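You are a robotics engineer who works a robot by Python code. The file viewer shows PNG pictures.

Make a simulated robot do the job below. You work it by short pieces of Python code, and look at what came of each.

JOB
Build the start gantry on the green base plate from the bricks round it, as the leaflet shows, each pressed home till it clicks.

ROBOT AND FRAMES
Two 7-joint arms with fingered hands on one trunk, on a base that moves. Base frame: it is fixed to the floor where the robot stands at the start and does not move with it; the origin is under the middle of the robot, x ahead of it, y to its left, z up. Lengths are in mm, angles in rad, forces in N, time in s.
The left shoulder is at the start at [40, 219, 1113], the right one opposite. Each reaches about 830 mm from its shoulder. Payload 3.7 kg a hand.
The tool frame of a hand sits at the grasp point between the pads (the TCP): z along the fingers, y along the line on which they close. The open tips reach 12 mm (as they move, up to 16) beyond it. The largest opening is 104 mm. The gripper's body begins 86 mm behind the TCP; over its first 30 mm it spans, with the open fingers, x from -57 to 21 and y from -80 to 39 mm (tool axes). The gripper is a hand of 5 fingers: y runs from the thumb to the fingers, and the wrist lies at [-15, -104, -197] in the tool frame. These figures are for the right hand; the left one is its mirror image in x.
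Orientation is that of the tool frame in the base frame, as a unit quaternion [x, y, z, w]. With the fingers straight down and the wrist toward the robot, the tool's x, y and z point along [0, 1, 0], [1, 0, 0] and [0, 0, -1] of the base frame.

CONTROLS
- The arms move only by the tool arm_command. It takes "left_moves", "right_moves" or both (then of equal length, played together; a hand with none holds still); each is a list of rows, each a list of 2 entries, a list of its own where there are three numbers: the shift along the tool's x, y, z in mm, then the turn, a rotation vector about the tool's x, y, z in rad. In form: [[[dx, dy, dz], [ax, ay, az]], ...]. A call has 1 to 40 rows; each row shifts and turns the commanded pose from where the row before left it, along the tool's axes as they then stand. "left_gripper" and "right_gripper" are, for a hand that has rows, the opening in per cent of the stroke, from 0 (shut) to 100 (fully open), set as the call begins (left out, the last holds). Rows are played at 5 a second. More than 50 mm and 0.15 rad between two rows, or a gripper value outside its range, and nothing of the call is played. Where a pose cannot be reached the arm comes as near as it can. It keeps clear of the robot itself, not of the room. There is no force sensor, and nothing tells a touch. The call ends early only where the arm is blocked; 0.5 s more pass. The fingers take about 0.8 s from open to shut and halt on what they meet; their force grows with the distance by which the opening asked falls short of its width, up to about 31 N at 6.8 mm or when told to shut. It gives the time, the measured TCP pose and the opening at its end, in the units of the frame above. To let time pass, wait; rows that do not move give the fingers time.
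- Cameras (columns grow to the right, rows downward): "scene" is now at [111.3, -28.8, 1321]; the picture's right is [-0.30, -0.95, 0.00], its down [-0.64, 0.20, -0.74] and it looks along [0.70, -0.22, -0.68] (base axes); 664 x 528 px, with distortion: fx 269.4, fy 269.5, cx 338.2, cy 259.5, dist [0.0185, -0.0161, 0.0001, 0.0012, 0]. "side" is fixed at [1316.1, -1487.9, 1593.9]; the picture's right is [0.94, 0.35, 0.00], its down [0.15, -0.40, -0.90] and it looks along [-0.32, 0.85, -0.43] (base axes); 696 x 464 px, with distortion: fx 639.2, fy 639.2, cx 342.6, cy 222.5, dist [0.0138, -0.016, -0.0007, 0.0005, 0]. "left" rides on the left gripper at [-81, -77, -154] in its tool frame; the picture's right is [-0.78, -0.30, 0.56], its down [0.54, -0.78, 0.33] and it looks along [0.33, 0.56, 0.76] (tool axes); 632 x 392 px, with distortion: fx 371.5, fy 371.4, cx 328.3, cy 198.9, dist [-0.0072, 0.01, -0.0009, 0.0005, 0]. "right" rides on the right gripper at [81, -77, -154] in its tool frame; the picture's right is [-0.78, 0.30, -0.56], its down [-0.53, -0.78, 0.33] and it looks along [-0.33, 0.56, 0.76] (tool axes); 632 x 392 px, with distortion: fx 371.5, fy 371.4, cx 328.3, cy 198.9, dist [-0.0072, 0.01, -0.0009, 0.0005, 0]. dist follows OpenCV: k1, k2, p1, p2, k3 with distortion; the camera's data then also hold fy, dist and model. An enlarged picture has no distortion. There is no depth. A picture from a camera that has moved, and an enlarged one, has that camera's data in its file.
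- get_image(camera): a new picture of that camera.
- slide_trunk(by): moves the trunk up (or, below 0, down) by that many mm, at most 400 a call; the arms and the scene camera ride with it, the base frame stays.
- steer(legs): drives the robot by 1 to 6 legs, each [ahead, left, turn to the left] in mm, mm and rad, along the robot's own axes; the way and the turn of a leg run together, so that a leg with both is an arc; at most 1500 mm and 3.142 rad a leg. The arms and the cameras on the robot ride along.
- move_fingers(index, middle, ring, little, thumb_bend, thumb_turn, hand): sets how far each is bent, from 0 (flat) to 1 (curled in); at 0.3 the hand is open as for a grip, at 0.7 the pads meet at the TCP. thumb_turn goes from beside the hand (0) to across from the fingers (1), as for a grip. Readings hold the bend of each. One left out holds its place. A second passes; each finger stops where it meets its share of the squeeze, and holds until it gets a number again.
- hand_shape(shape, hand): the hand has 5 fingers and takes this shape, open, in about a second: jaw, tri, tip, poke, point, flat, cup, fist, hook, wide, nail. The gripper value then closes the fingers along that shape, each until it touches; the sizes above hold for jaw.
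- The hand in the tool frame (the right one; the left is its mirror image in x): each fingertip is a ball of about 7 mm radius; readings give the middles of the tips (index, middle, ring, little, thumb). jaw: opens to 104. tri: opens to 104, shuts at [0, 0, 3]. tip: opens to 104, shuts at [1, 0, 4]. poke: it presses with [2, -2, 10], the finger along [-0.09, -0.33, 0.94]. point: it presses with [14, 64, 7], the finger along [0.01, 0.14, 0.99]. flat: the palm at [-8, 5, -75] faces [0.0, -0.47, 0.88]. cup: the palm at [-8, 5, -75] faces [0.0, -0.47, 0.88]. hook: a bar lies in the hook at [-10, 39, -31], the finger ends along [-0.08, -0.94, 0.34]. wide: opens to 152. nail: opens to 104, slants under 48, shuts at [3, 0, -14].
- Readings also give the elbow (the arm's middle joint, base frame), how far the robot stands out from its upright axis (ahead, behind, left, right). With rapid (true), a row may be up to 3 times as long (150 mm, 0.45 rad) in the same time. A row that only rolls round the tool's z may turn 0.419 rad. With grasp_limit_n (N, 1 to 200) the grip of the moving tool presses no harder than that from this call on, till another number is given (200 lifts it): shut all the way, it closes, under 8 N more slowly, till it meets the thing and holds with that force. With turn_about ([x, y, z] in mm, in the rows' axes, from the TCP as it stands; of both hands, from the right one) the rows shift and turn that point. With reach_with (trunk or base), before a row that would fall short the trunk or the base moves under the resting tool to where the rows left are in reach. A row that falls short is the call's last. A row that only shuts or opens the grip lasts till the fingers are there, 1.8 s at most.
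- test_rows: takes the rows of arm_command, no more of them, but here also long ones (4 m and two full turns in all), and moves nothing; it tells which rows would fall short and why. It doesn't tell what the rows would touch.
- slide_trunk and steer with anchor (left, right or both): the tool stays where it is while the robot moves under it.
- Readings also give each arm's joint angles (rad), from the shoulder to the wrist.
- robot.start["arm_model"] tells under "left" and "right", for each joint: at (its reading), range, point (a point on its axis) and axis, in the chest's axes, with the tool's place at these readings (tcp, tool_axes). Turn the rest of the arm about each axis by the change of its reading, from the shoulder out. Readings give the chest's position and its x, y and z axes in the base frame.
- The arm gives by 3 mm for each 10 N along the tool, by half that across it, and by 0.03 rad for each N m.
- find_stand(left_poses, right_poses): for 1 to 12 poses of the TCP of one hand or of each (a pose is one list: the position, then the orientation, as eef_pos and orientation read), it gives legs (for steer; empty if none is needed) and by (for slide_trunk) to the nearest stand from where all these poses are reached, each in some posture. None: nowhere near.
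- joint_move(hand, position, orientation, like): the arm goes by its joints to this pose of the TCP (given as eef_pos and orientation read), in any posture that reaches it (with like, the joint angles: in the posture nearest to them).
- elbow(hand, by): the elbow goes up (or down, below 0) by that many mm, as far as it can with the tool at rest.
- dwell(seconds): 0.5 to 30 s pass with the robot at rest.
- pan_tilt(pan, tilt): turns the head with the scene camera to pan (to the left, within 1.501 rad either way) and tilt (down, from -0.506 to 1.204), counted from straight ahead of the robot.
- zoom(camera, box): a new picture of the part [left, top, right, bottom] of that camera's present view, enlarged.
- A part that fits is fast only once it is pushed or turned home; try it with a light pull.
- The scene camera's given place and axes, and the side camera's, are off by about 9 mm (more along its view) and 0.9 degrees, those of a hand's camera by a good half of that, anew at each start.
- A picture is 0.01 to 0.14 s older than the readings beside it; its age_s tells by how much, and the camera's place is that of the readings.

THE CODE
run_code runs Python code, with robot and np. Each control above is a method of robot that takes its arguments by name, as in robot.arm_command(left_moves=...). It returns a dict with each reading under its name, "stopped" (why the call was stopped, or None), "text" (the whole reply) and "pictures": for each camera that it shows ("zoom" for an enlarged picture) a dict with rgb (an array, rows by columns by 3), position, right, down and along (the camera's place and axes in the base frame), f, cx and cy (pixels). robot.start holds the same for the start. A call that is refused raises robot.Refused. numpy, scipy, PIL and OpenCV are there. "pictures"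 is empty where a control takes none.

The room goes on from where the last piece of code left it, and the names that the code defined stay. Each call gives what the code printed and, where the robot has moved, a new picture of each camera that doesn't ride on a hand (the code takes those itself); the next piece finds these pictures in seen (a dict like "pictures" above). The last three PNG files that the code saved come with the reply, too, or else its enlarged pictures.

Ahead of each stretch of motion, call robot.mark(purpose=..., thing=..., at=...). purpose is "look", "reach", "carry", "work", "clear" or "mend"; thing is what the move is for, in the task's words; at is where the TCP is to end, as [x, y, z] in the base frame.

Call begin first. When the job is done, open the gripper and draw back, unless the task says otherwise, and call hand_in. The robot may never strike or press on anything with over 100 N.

Request:
begin()

```text
The code runs in /workdir/runs/start0.
t: 0.0
left_eef_pos: [545.8, 136.2, 1076.8]
left_orientation: [0.707, 0.707, -0.001, -0.001]
left_gripper_width: 103.6
left_shape: jaw
left_bend: [0.3, 0.3, 0.3, 0.3, 0.3, 0.97]
left_fingertips: [[-6.1, 57.7, 3.9], [11.1, 59.0, 3.9], [27.8, 60.1, 0.4], [43.8, 56.5, -19.2], [-0.2, -59.4, 2.0]]
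left_joint angles: [1.723, 0.616, -1.243, 1.688, -1.963, 1.639, -2.15]
left_elbow: [306.1, 387.6, 1160.2]
right_eef_pos: [496.1, -269.1, 1033.7]
right_orientation: [0.707, 0.707, 0.0, 0.0]
right_gripper_width: 103.5
right_shape: jaw
right_bend: [0.3, 0.3, 0.3, 0.3, 0.3, 0.97]
right_fingertips: [[6.5, 57.7, 3.6], [-11.7, 58.5, 3.5], [-27.4, 59.7, -0.3], [-43.7, 57.1, -18.7], [0.2, -59.0, 1.9]]
right_joint angles: [1.271, 0.953, -0.757, 1.96, -2.04, 1.721, -2.386]
right_elbow: [229.8, -470.6, 1067.6]
trunk travel left (down, up): [-350.0, 121.0]
robot x, y, heading: [-1.0, 0.6, -0.006]
stands out: [621.0, 373.0, 460.0, 549.0]
chest position: [1.7, -0.5, 1111.9]
chest axes: [[1.0, 0.0, -0.0022], [0.0, 1.0, 0.0006], [0.0022, -0.0006, 1.0]]
head pan, tilt: [-0.307, 0.74]
at 0 s; pictures: scene, side
```

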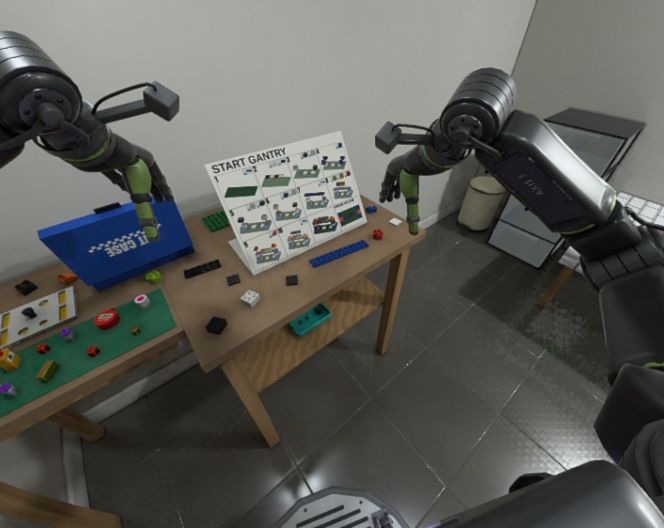

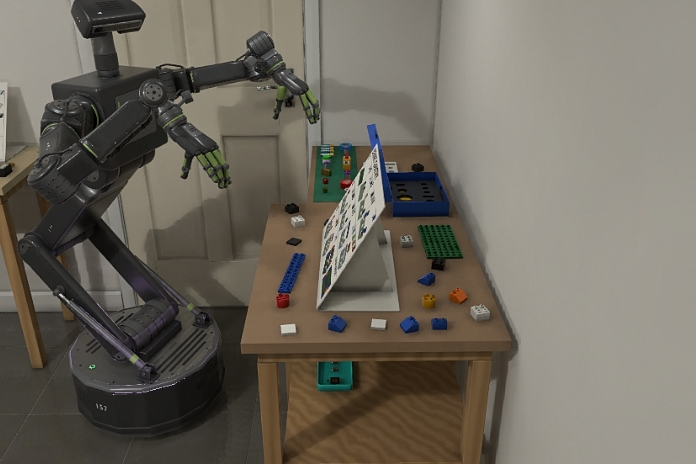

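```python
from PIL import Image
import json
print(robot.start.keys())
print({k:v for k,v in robot.start['pictures']['scene'].items() if k!='rgb'})
r=robot.zoom(camera='scene',box=[195,120,385,285])
print(r['text'])
z=r['pictures']['zoom']; print(z['rgb'].shape)
Image.fromarray(z['rgb']).save('leaf.png')
r=robot.zoom(camera='side',box=[240,190,520,370])
z=r['pictures']['zoom']; print(z['rgb'].shape)
Image.fromarray(z['rgb']).save('tab.png')
```

```text
dict_keys(['stopped', 'text', 't', 'left_eef_pos', 'left_orientation', 'left_gripper_width', 'left_shape', 'left_bend', 'left_fingertips', 'left_joint angles', 'left_elbow', 'right_eef_pos', 'right_orientation', 'right_gripper_width', 'right_shape', 'right_bend', 'right_fingertips', 'right_joint angles', 'right_elbow', 'trunk travel left (down, up)', 'robot x, y, heading', 'stands out', 'chest position', 'chest axes', 'head pan, tilt', 'pictures', 'arm_model'])
{'position': array([ 111.3,  -28.8, 1321. ]), 'right': array([-3.015e-01, -9.535e-01,  1.000e-04]), 'down': array([-0.6448,  0.2039, -0.7366]), 'along': array([ 0.7023, -0.2222, -0.6763]), 'f': 269.4, 'cx': 338.2, 'cy': 259.5, 'fy': 269.5, 'dist': array([ 0.0185, -0.0161,  0.0001,  0.0012,  0.    ]), 'model': 'radial', 'age_s': 0.023}
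3.18 times; it has an f, cx and cy of its own
(524, 664, 3)
(460, 696, 3)
at 0 s; pictures: leaf.png, tab.png
```

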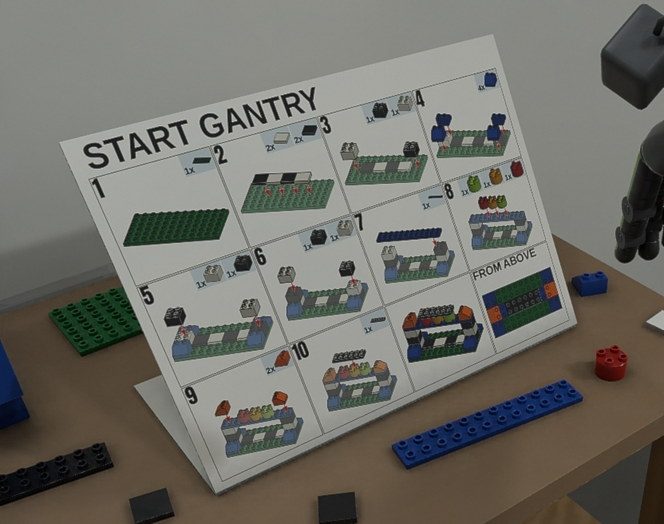

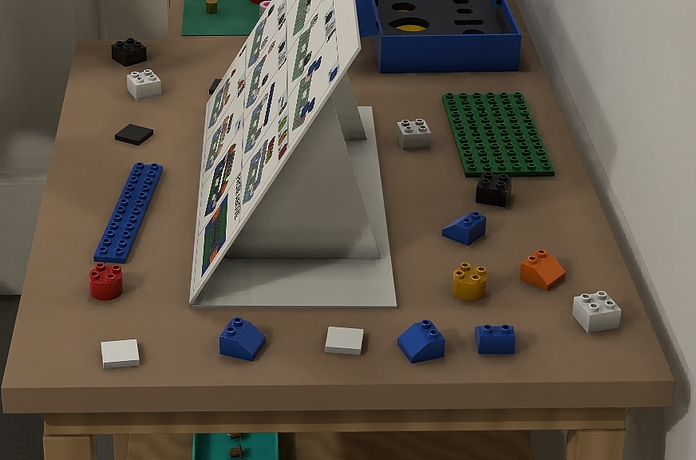

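```python
def Z(cam,box,name=None):
    r=robot.zoom(camera=cam,box=box)
    z=r['pictures']['zoom']
    if name: Image.fromarray(z['rgb']).save(name)
    return z
zs=[]
for i,b in enumerate([[215,145,295,209],[280,130,360,194],[225,185,305,249]]):
    zs.append(Z('scene',b,f'l{i}.png'))
print({k:v for k,v in zs[0].items() if k!='rgb'})
```

```text
{'position': array([ 111.3,  -28.8, 1321. ]), 'right': array([-3.015e-01, -9.535e-01,  1.000e-04]), 'down': array([-0.6448,  0.2039, -0.7366]), 'along': array([ 0.7023, -0.2222, -0.6763]), 'f': 2209.2, 'cx': 1013.1, 'cy': 936.3, 'age_s': 0.023}
at 0 s; pictures: l0.png, l1.png, l2.png
```

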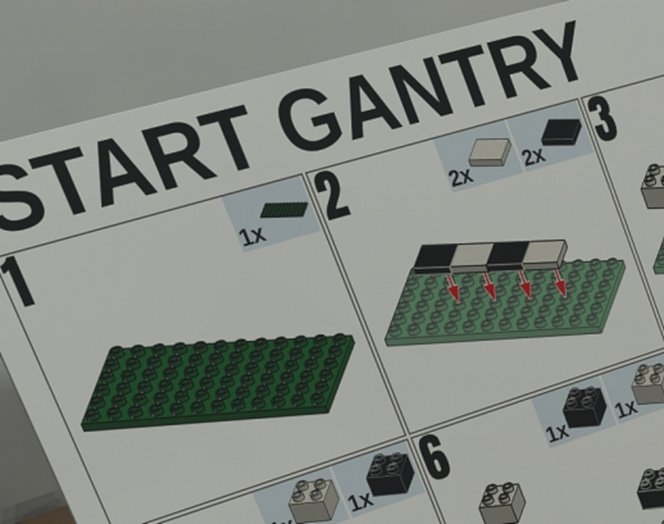

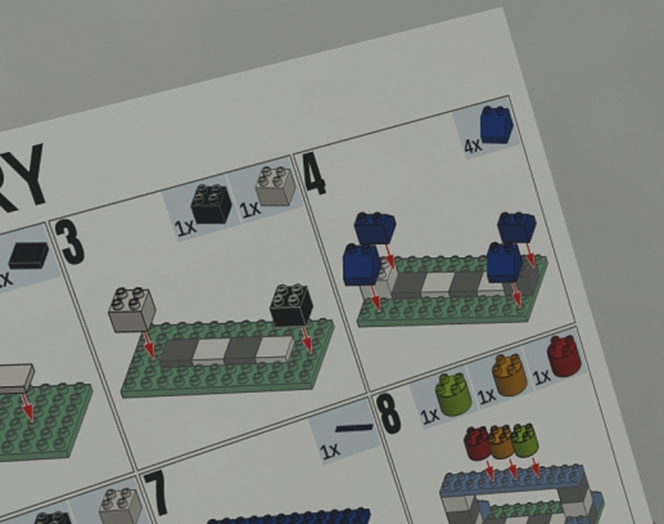

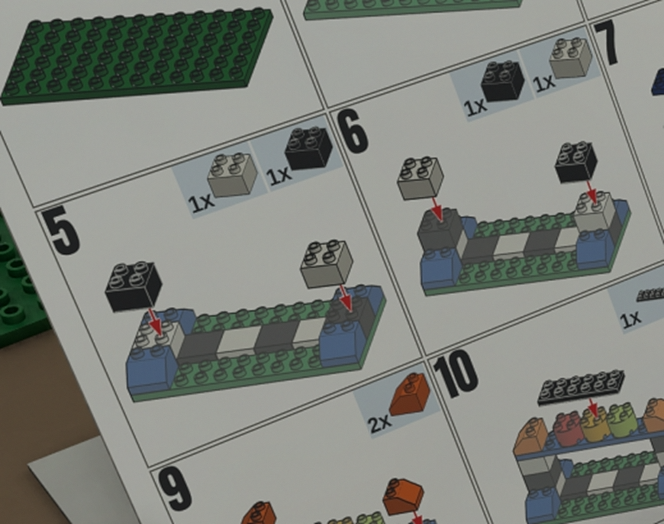

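```python
import cv2
def ray(p,u,v):
    u=np.asarray(u,float);v=np.asarray(v,float)
    if 'dist' in p and p['dist'] is not None:
        K=np.array([[p['f'],0,p['cx']],[0,p.get('fy',p['f']),p['cy']],[0,0,1]])
        q=cv2.undistortPoints(np.stack([u.ravel(),v.ravel()],1).reshape(-1,1,2),K,np.array(p['dist'],float)).reshape(-1,2)
        x=q[:,0].reshape(u.shape);y=q[:,1].reshape(u.shape)
    else:
        x=(u-p['cx'])/p['f'];y=(v-p['cy'])/p.get('fy',p['f'])
    return x[...,None]*p['right']+y[...,None]*p['down']+p['along']
def onz(p,u,v,z):
    d=ray(p,u,v); t=(z-p['position'][2])/d[...,2]
    return p['position']+d*t[...,None]
def proj(p,X):
    X=np.asarray(X,float); d=X-p['position']
    zc=d@p['along']; x=d@p['right']/zc; y=d@p['down']/zc
    if 'dist' in p and p['dist'] is not None:
        k1,k2,p1,p2,k3=p['dist']; r2=x*x+y*y; k=1+k1*r2+k2*r2**2+k3*r2**3
        x,y=x*k+2*p1*x*y+p2*(r2+2*x*x), y*k+p1*(r2+2*y*y)+2*p2*x*y
    return np.stack([x*p['f']+p['cx'],y*p.get('fy',p['f'])+p['cy']],-1)
def tri(obs):
    A=np.zeros((3,3));b=np.zeros(3)
    for p,u,v in obs:
        d=ray(p,u,v);d=d/np.linalg.norm(d);M=np.eye(3)-np.outer(d,d);A+=M;b+=M@p['position']
    X=np.linalg.solve(A,b)
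    return X,[float(np.linalg.norm(np.cross(X-p['position'],ray(p,u,v)/np.linalg.norm(ray(p,u,v))))) for p,u,v in obs]
zl=Z('scene',[195,120,385,285])
cs=np.array([[60,142],[494,35],[577,324],[218,494]],float)
D=ray(zl,cs[:,0],cs[:,1])
# homography from leaflet unit coords to ray dirs (normalised cam coords)
n=np.stack([(cs[:,0]-zl['cx'])/zl['f'],(cs[:,1]-zl['cy'])/zl['f']],1)
W,H=2100,1500
Hm=cv2.getPerspectiveTransform(np.float32([[0,0],[W,0],[W,H],[0,H]]),np.float32(n))
out=np.zeros((H,W,3),np.uint8); best=np.full((H,W),1e9)
gx,gy=np.meshgrid(np.arange(W),np.arange(H))
q=np.stack([gx,gy,np.ones_like(gx)],-1)@Hm.T; q=q[...,:2]/q[...,2:]
for x0 in range(195,350,50):
  for y0 in range(120,260,40):
    z=Z('scene',[x0,y0,x0+80,y0+64])
    u=q[...,0]*z['f']+z['cx'];v=q[...,1]*z['f']+z['cy']
    h,w=z['rgb'].shape[:2]
    d=np.maximum(abs(u-w/2)/w,abs(v-h/2)/h)
    im=cv2.remap(z['rgb'],u.astype(np.float32),v.astype(np.float32),cv2.INTER_CUBIC)
    m=(d<0.49)&(d<best); out[m]=im[m]; best[m]=d[m]
o=np.clip(out.astype(float)*1.6,0,255).astype(np.uint8)
Image.fromarray(o).save('leaflet_full.png')
Image.fromarray(o[200:1050,:1080]).save('a.png');Image.fromarray(o[200:1050,1030:]).save('b.png');Image.fromarray(o[1000:,:]).save('c.png')
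```

```text
at 0 s; pictures: a.png, b.png
```

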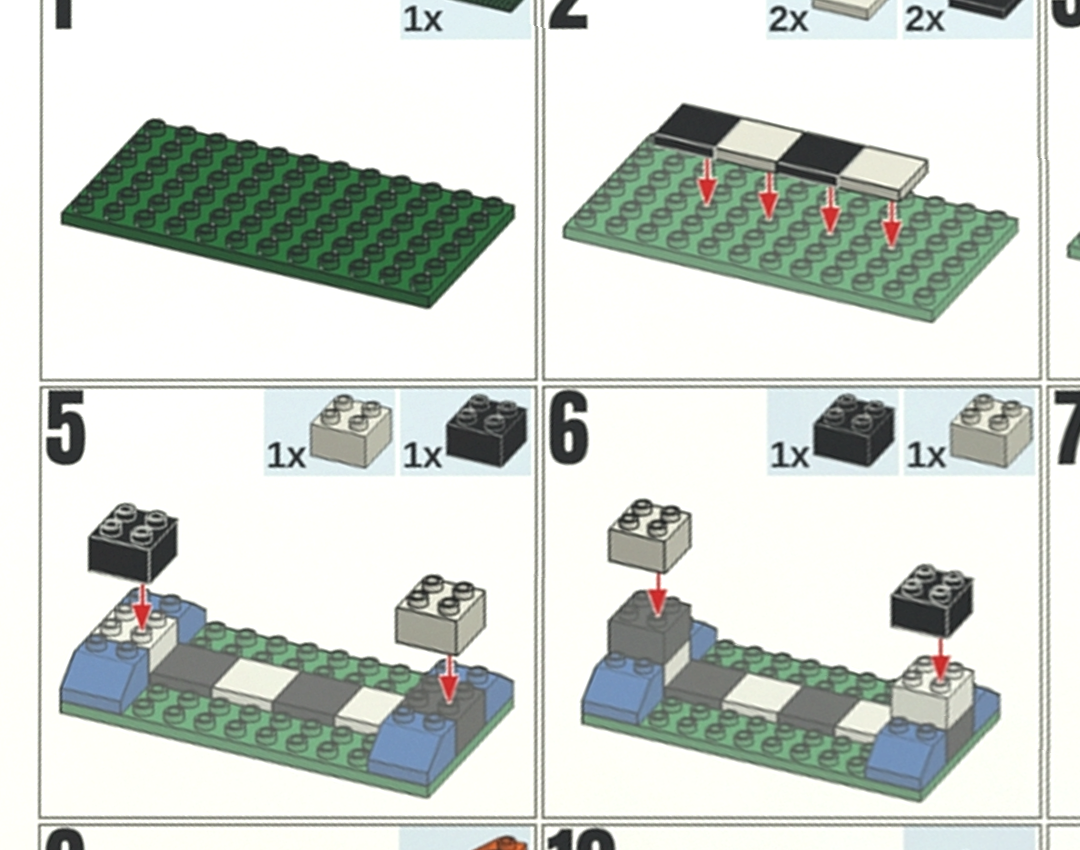

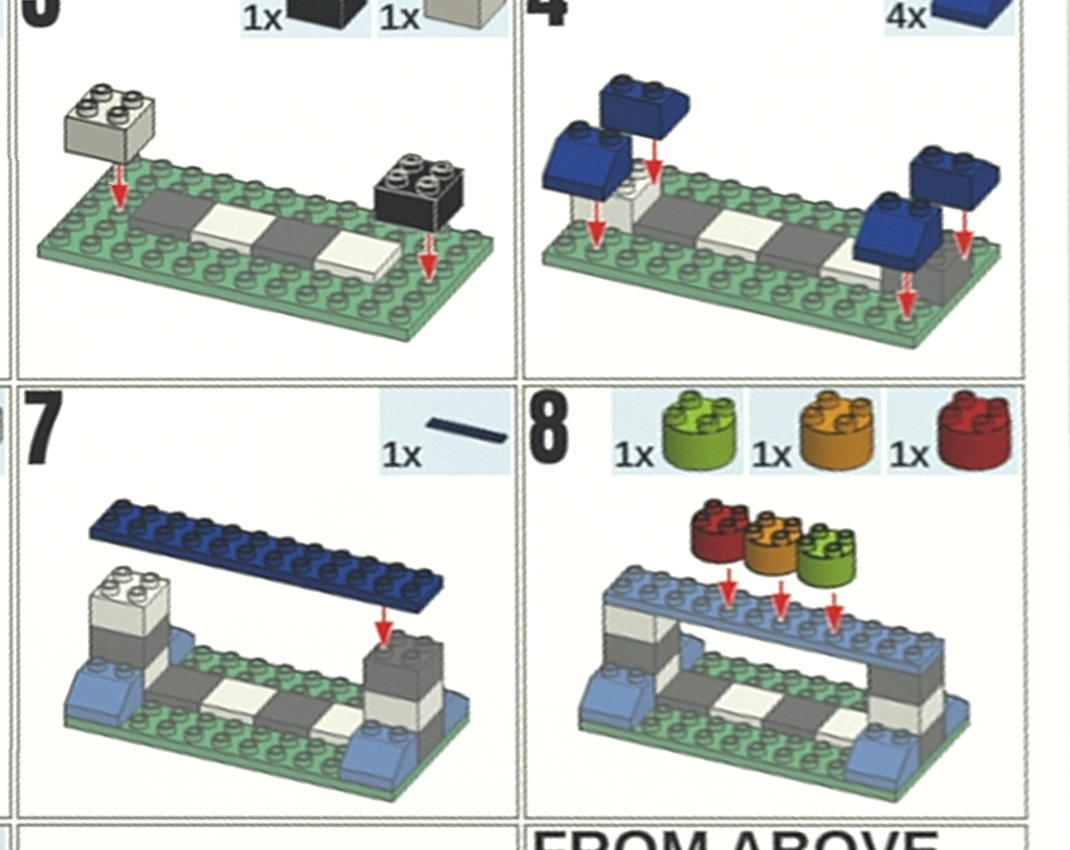

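```python
o=np.clip(out.astype(float)*1.4,0,255).astype(np.uint8)
Image.fromarray(o[1020:1480,:1080]).resize((1400,596),Image.LANCZOS).save('a.png');Image.fromarray(o[1020:1480,1030:]).resize((1400,602),Image.LANCZOS).save('b.png')
```

```text
at 0 s; pictures: a.png, b.png
```

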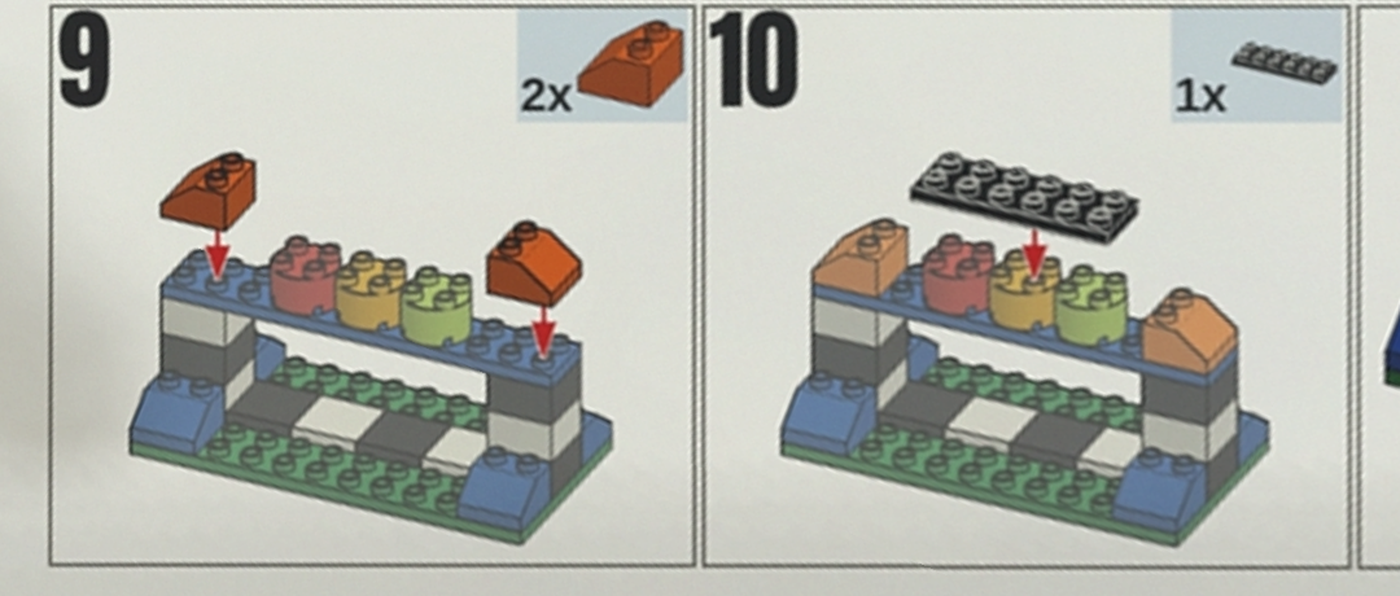

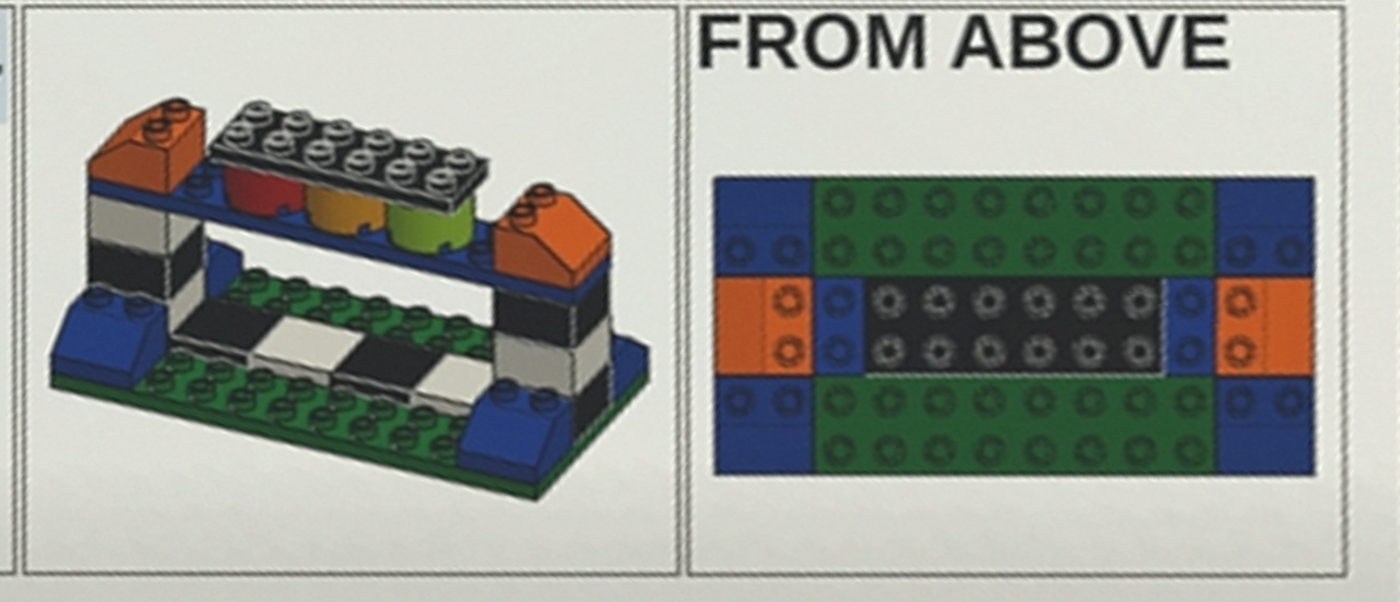

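```python
s1=Z('side',[260,190,400,284],'a.png')
s2=Z('side',[370,195,510,289],'b.png')
s3=Z('side',[260,260,500,360],'c.png')
```

```text
at 0 s; pictures: a.png, b.png, c.png
```

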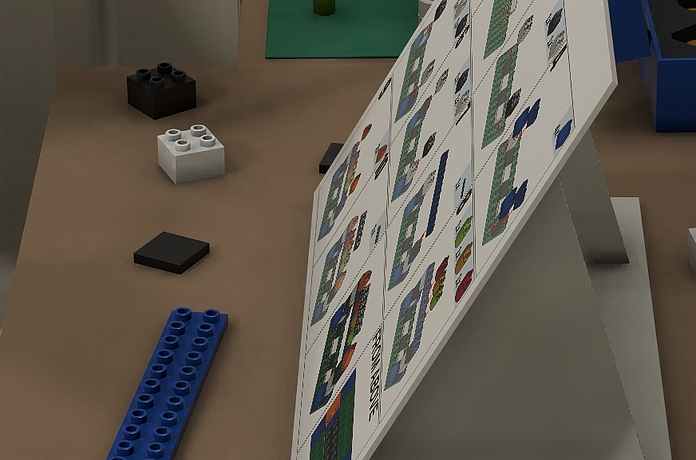

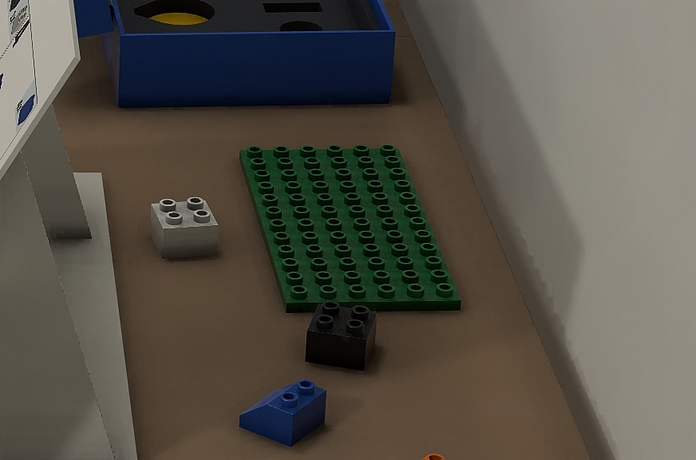

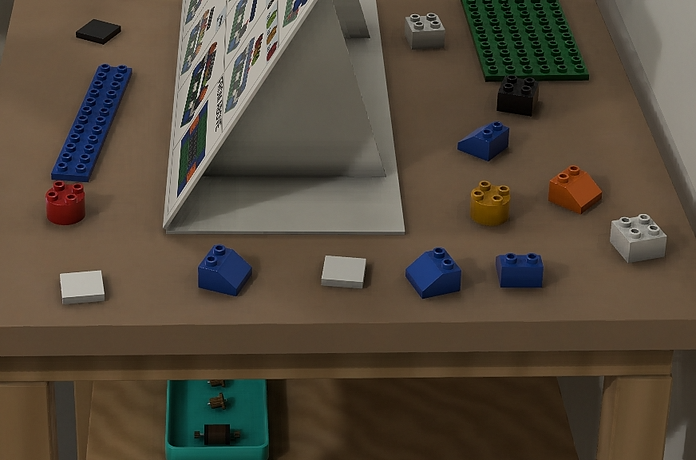

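```python
c1=Z('scene',[130,190,310,350],'a.png')
c2=Z('scene',[300,170,440,290],'b.png')
c3=Z('scene',[0,190,200,420],'c.png')
```

```text
at 0 s; pictures: a.png, b.png, c.png
```

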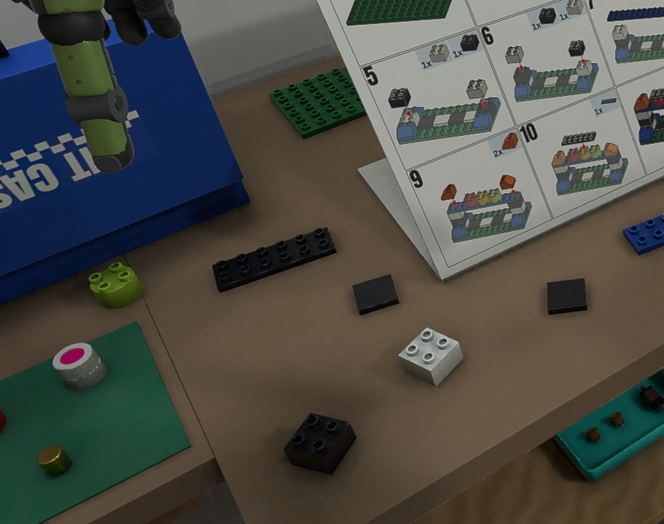

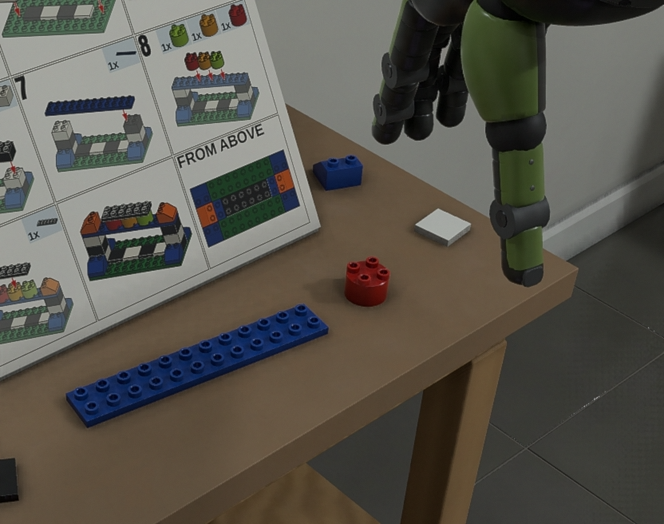

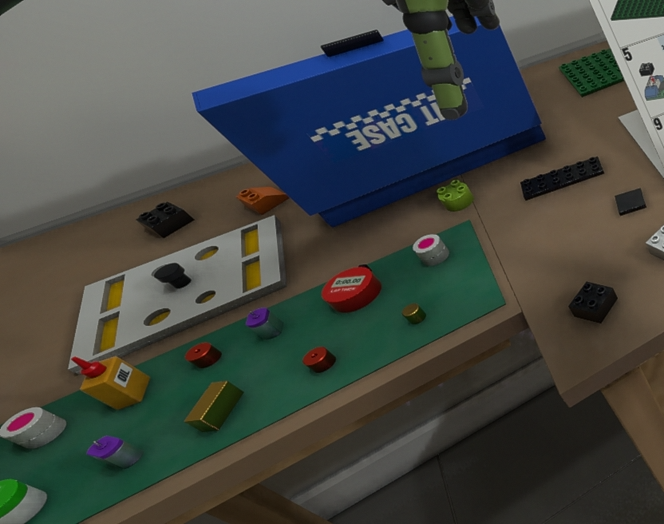

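```python
np.set_printoptions(precision=1,suppress=True,linewidth=150)
pairs={'blk1':((c1,322,433),(s1,161,77)),'wh1':((c1,431,346),(s1,190,139)),'btile1':((c1,566,294),(s1,172,247)),
'red':((c2,367,270),(s3,66,190)),'wtile1':((c2,443,224),(s3,82,282)),'blueL_c':((c2,74,409),(s1,200,313)),
'tabFR':((c2,577,270),(s3,-20,323)),'leafBR':((c2,320,231),(s3,165,230)),'plateBL':((c1,268,97),(s2,399,149)),'plateFL':((c1,303,134),(s2,240,151)),
'leafTR':((zl,494,35),(s1,616,84)),'leafBL':((c1,444,280),(s1,314,192))}
for k,v in pairs.items(): print(k,*tri(v))
```

```text
blk1 [541.9 131.9 797.2] [5.44673564725642, 5.4467356472565065]
wh1 [597.7  52.4 798.8] [4.875593855209752, 4.875593855209762]
btile1 [634.3 -56.6 784.8] [5.218047423444226, 5.218047423444154]
red [ 741.6 -357.   803.2] [5.7454368530163205, 5.745436853016081]
wtile1 [ 797.2 -448.5  788.3] [5.791451441349407, 5.791451441349228]
blueL_c [ 680.8 -121.6  784.2] [4.752566915162519, 4.75256691516225]
tabFR [ 734.8 -520.5  778.7] [18.72949931395891, 18.729499313958826]
leafBR [ 825.7 -355.3  783. ] [6.19742040639229, 6.197420406392374]
plateBL [1021.6  196.8  781.9] [3.915808547236319, 3.915808547236172]
plateFL [934.4 157.4 784.4] [3.1834738540985694, 3.1834738540987377]
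leafTR [ 969.4 -308.2 1044.7] [2.588885556948009, 2.588885556948105]
leafBL [682.9  39.1 783.7] [5.199390010939166, 5.1993900109394655]
at 0 s; pictures: none, as the robot has not moved
```

```python
def topview(cam,z,x0,x1,y0,y1,s,tiles,rot=0,org=(0,0)):
    # image: up = +x , left = +y (in rotated frame)
    xs=np.arange(x1,x0,-1/s); ys=np.arange(y1,y0,-1/s)
    Y,X=np.meshgrid(ys,xs)
    c,sn=np.cos(rot),np.sin(rot)
    P=np.stack([org[0]+c*X-sn*Y,org[1]+sn*X+c*Y,np.full_like(X,z)],-1)
    out=np.zeros(X.shape+(3,),np.uint8);best=np.full(X.shape,1e9)
    for t in tiles:
        uv=proj(t,P); h,w=t['rgb'].shape[:2]
        u=uv[...,0];v=uv[...,1]
        d=np.maximum(abs(u-w/2)/w,abs(v-h/2)/h)
        ok=(d<0.495)&(((P-t['position'])@t['along'])>0)
        d=d+1000/t['f']
        im=cv2.remap(t['rgb'],u.astype(np.float32),v.astype(np.float32),cv2.INTER_LINEAR)
        m=ok&(d<best); out[m]=im[m]; best[m]=d[m]
    return out
def grid(im,x0,x1,y0,y1,s,step=100):
    im=im.copy()
    for x in range(int(np.ceil(x0/step)*step),int(x1),step):
        r=int((x1-x)*s); cv2.line(im,(0,r),(im.shape[1],r),(255,255,0),1); cv2.putText(im,str(x),(2,r-2),0,0.4,(255,255,0),1)
    for y in range(int(np.ceil(y0/step)*step),int(y1),step):
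        c=int((y1-y)*s); cv2.line(im,(c,0),(c,im.shape[0]),(255,255,0),1); cv2.putText(im,str(y),(c+2,10),0,0.4,(255,255,0),1)
    return im
sc0=robot.start['pictures']['scene']; sd0=robot.start['pictures']['side']
s4=Z('side',[300,130,470,230])
a=topview('scene',779,300,1400,-600,900,0.85,[sc0,c1,c2,c3])
b=topview('side',779,300,1400,-600,900,0.85,[sd0,s1,s2,s3,s4])
Image.fromarray(grid(a,300,1400,-600,900,0.85)).save('a.png');Image.fromarray(grid(b,300,1400,-600,900,0.85)).save('b.png');Image.fromarray(s4['rgb']).save('c.png')
```

```text
at 0 s; pictures: a.png, b.png, c.png
```

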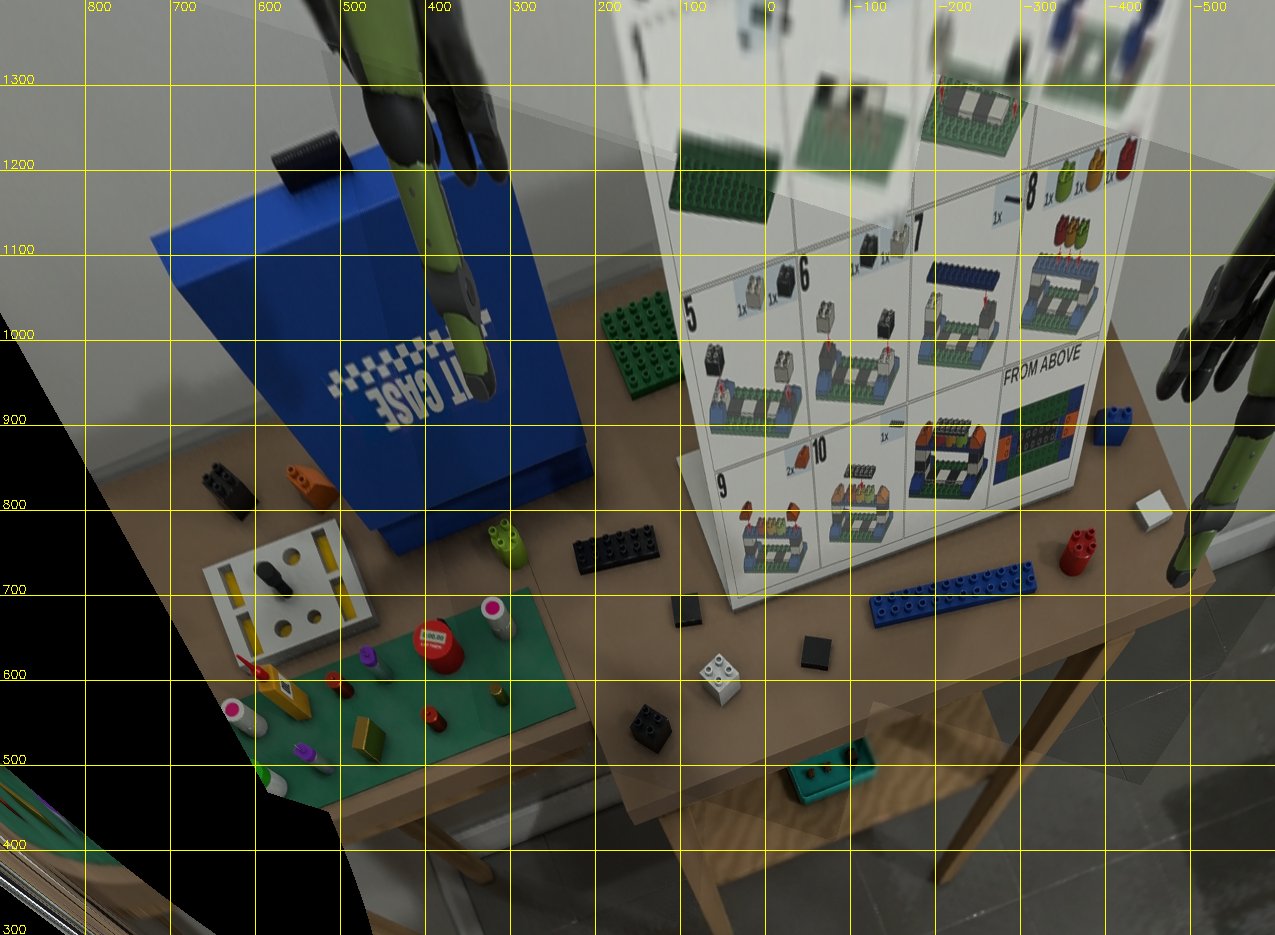

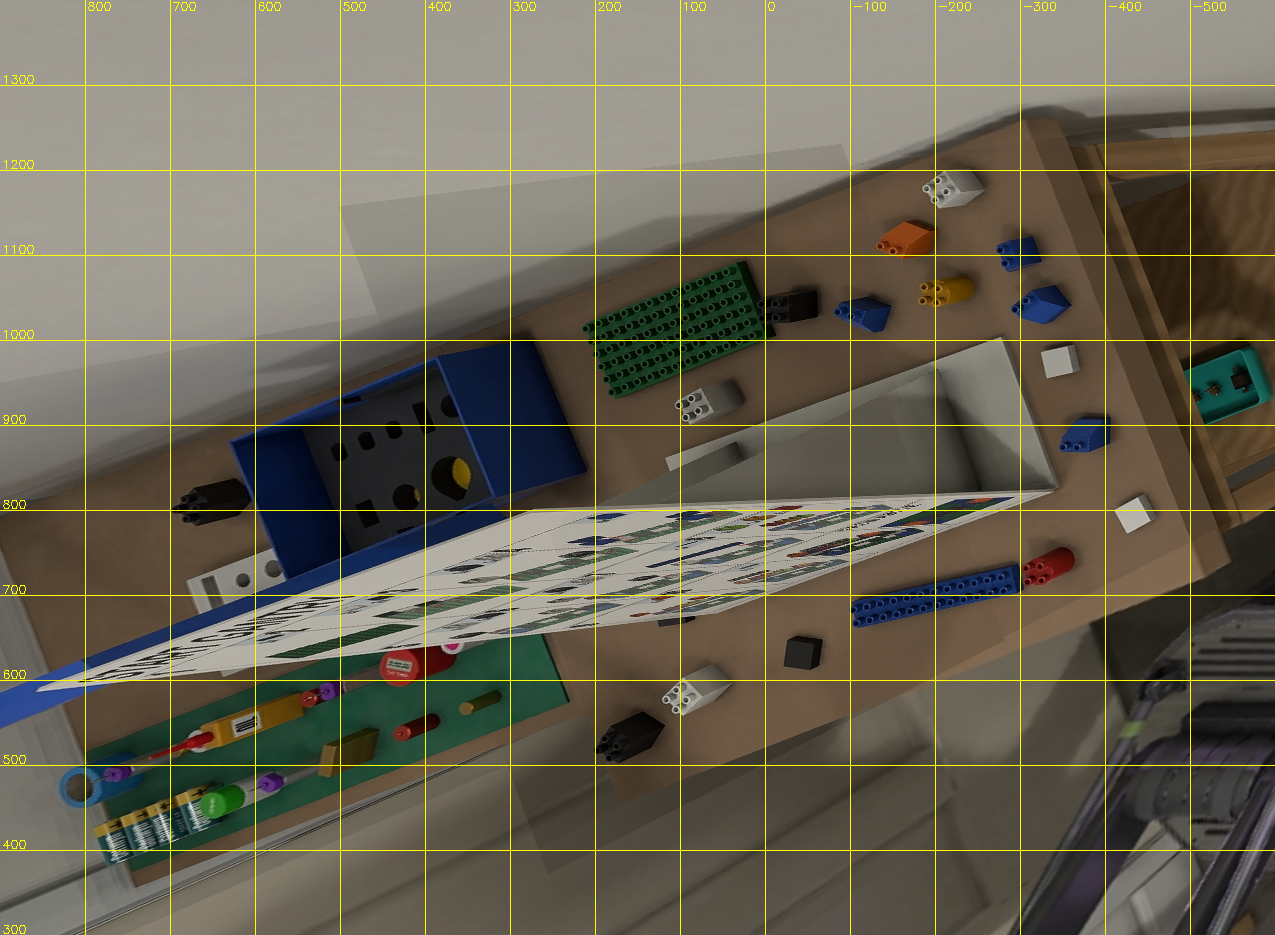

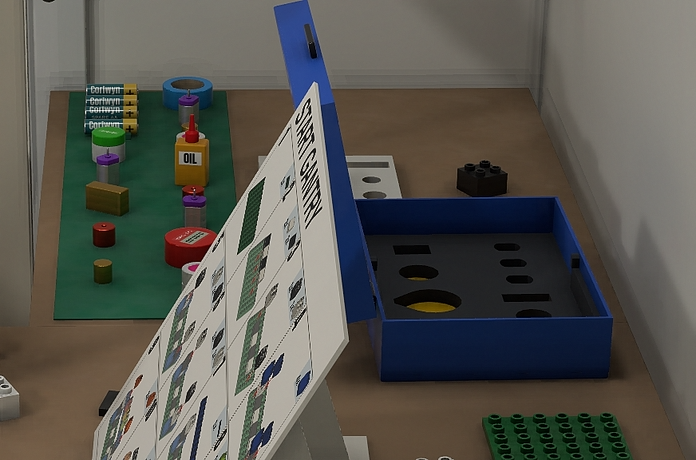

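```python
np.set_printoptions(precision=3,suppress=True,linewidth=150)
am=robot.start['arm_model']
for k in am:
    print(k, am[k] if not isinstance(am[k],dict) else '')
    if isinstance(am[k],dict):
        for kk,v in am[k].items():
            if isinstance(v,list) and isinstance(v[0],dict):
                for j in v: print('  ',j)
            else: print(' ',kk,v)
print([m for m in dir(robot) if not m.startswith('_')])
import os; print(os.cpu_count())
a=Z('side',[0,0,348,232],'a.png');b=Z('side',[0,200,348,464],'b.png');c=Z('scene',[380,60,664,330],'c.png')
```

```text
left 
  at [1.72281, 0.61593, -1.24302, 1.68843, -1.96384, 1.63974, -2.14937]
  range [[-1.15192, 2.96706], [-0.40143, 2.56563], [-2.56563, 2.56563], [0.03491, 2.51327], [-2.86234, 2.86234], [-2.00713, 2.00713], [-3.00197, 3.00197]]
  point [[37.6, 151.3, 0.6], [37.6, 219.8, 0.5], [114.3, 274.8, 12.4], [303.2, 387.7, 48.2], [357.2, 319.1, 87.8], [435.5, 152.9, 164.4], [468.7, 152.8, 120.6]]
  axis [[0.0, -1.0, 0.0006], [-0.1536, 0.0006, 0.9881], [-0.8065, -0.5778, -0.125], [0.3292, -0.2633, -0.9068], [-0.393, 0.835, -0.3852], [0.667, 0.5472, 0.5056], [-0.6044, 0.0006, 0.7967]]
  slides [False, False, False, False, False, False, False]
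  tcp [540.5, 137.7, -32.5]
  tool_axes [[0.0001, 1.0, -0.0007], [1.0, -0.0001, 0.0032], [0.0032, -0.0007, -1.0]]
right 
  at [1.27008, 0.95312, -0.7573, 1.96035, -2.03977, 1.72142, -2.38639]
  range [[-1.15192, 2.96706], [-0.40143, 2.56563], [-2.56563, 2.56563], [0.03491, 2.51327], [-2.86234, 2.86234], [-2.00713, 2.00713], [-3.00197, 3.00197]]
  point [[37.6, -149.9, 0.8], [37.6, -218.4, 0.8], [90.2, -296.0, -15.4], [228.1, -469.1, -42.5], [289.3, -417.6, 10.3], [385.4, -282.6, 120.7], [418.6, -282.7, 76.9]]
  axis [[0.0, -1.0, 0.0006], [-0.2942, -0.0006, -0.9558], [0.5535, -0.8153, -0.1699], [-0.3641, -0.4203, 0.8311], [0.4827, 0.678, 0.5543], [-0.546, 0.7279, -0.4148], [0.6045, -0.0005, -0.7966]]
  slides [False, False, False, False, False, False, False]
  tcp [490.5, -267.8, -76.2]
  tool_axes [[-0.0001, 1.0, -0.0007], [1.0, 0.0001, 0.0034], [0.0034, -0.0007, -1.0]]
['Refused', 'start']
2
at 0 s; pictures: a.png, b.png, c.png
```

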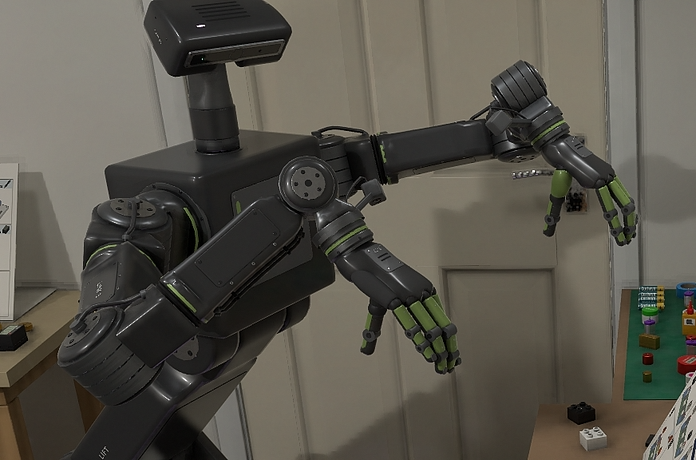

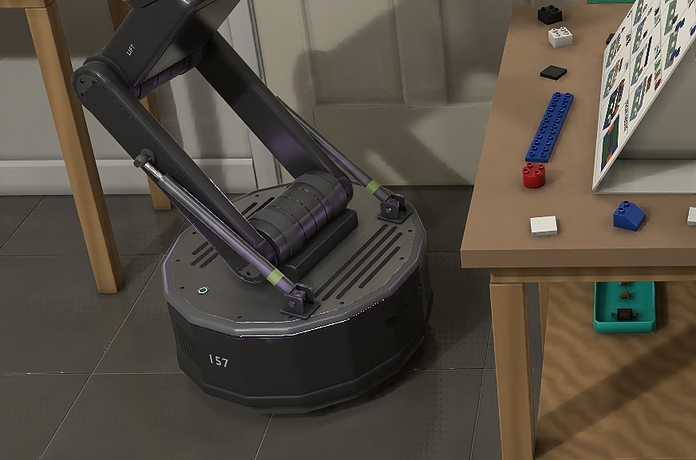

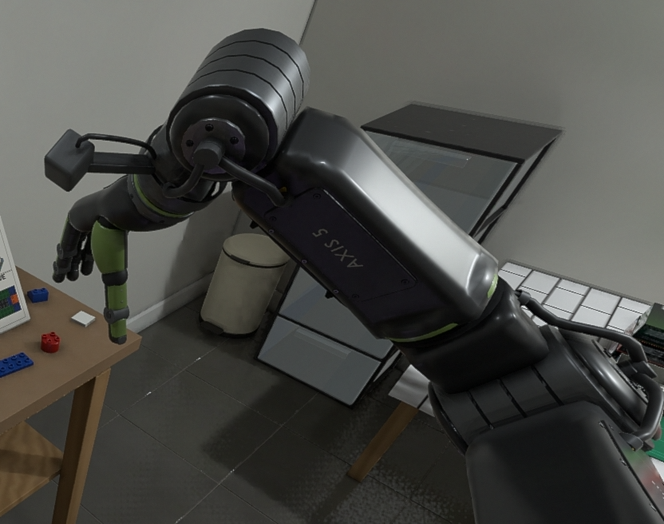

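```python
np.set_printoptions(precision=1,suppress=True,linewidth=150)
TA=0.40
def toT(X):
    X=np.asarray(X,float);c,s=np.cos(TA),np.sin(TA)
    return np.stack([c*X[...,0]+s*X[...,1],-s*X[...,0]+c*X[...,1]]+([X[...,2]] if X.shape[-1]==3 else []),-1)
def fromT(X):
    X=np.asarray(X,float);c,s=np.cos(TA),np.sin(TA)
    return np.stack([c*X[...,0]-s*X[...,1],s*X[...,0]+c*X[...,1]]+([X[...,2]] if X.shape[-1]==3 else []),-1)
for n,(u,v) in dict(wall1=(130,343),wall2=(200,312),bin=(235,338),cab1=(258,360),cab2=(350,406),leg=(355,478),tleg=(72,520)).items():
    print(n,toT(onz(c,u,v,0)))
d=Z('side',[0,60,110,200],'c.png')
fl=topview('scene',0,-1000,1500,-2400,1000,0.35,[sc0,c],rot=TA)
Image.fromarray(grid(fl,-1000,1500,-2400,1000,0.35,200)).save('a.png')
fl=topview('side',0,-1000,1500,-2400,1000,0.35,[sd0,b],rot=TA)
Image.fromarray(grid(fl,-1000,1500,-2400,1000,0.35,200)).save('b.png')
```

```text
wall1 [  980. -1693.     0.]
wall2 [  915.2 -2129.      0. ]
bin [  708.3 -2066.      0. ]
cab1 [  570.  -1997.9     0. ]
cab2 [  215.9 -1999.3     0. ]
leg [   70.  -1660.1     0. ]
tleg [ 557.1 -847.9    0. ]
at 0 s; pictures: c.png, a.png, b.png
```

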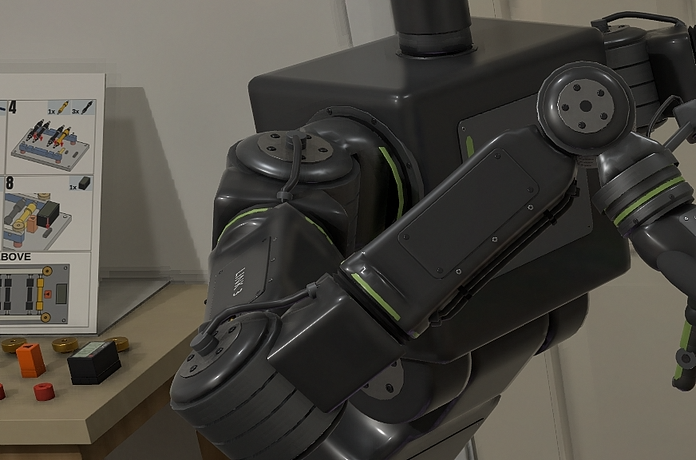

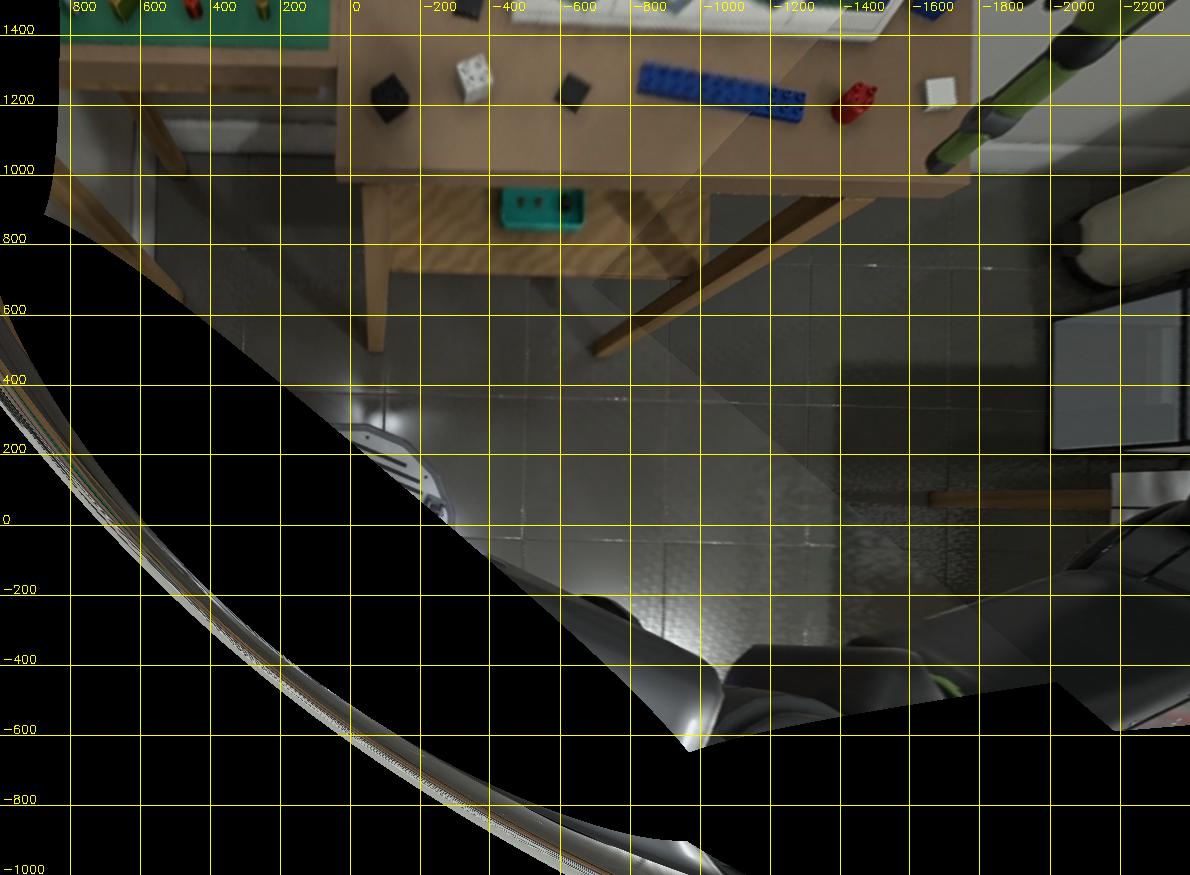

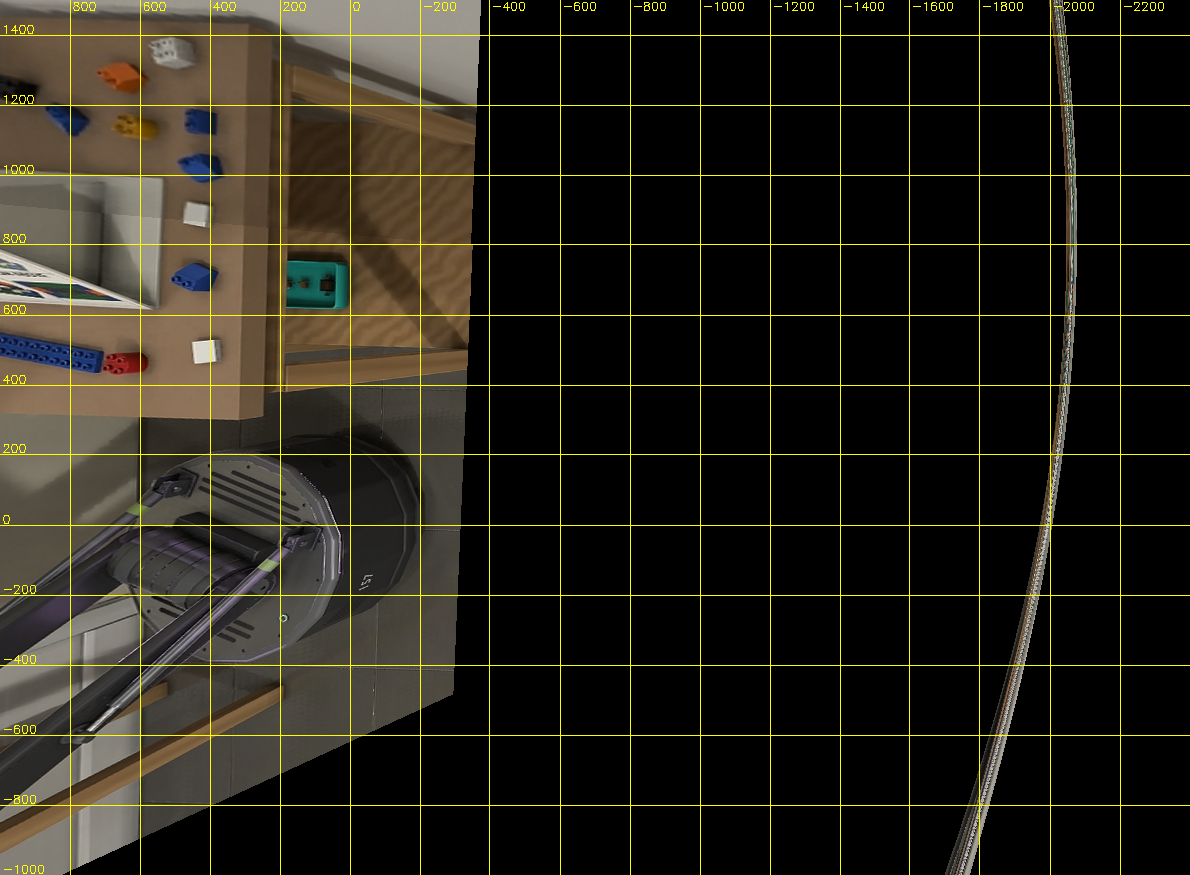

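```python
from scipy.spatial.transform import Rotation as Rot
S=robot.start
def pose(r,h):
    return np.array(r[h+'_eef_pos'],float),Rot.from_quat(r[h+'_orientation']).as_matrix()
def tipsw(r,h):
    p,R=pose(r,h); return p+np.array(r[h+'_fingertips'])@R.T
ims=[];ZZ={}
for cam,p0 in (('scene',sc0),('side',sd0)):
    for h in ('left','right'):
        T=tipsw(S,h); uv=proj(p0,T); cx,cy=uv.mean(0)
        w,hh=(100,80) if cam=='scene' else (96,64)
        z=Z(cam,[int(cx-w/2),int(cy-hh/2),int(cx+w/2),int(cy+hh/2)]); ZZ[cam,h]=z
        im=np.clip(z['rgb']*1.5,0,255).astype(np.uint8).copy()
        for t in T:
            q=proj(z,t); rr=7*z['f']/((t-z['position'])@z['along'])
            cv2.circle(im,(int(q[0]),int(q[1])),int(rr),(255,0,0),1)
        print(cam,h,proj(z,T).tolist())
        ims.append(im)
Image.fromarray(np.hstack(ims[:2])).save('a.png');Image.fromarray(np.hstack(ims[2:])).save('b.png')
```

```text
scene left [[450.3249855801578, 221.80520844199918], [381.25812948931866, 229.4155589121267], [307.0166250120019, 225.6857727525994], [197.99691235467049, 174.91358636791773], [344.18729037874436, 477.0523422261827]]
scene right [[236.96222601981526, 249.8640306550431], [288.32509635286874, 239.4030180568331], [332.9318900554885, 219.4366757501885], [392.1945497949171, 163.24923055056098], [437.746326282662, 454.75857904852785]]
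side left [[380.82419500440164, 263.65101098067305], [400.9570074138393, 252.39634278965218], [419.6805853547454, 233.10905002455786], [426.0594572595887, 174.36882990349272], [120.33891189663495, 225.36727036285288]]
side right [[449.50412825936223, 233.16331354891503], [423.3221221514061, 252.53374774164047], [400.6906517310281, 259.14414210313345], [362.22229775961046, 222.56543883378674], [135.9535732966251, 190.1013530573697]]
at 0 s; pictures: a.png, b.png
```

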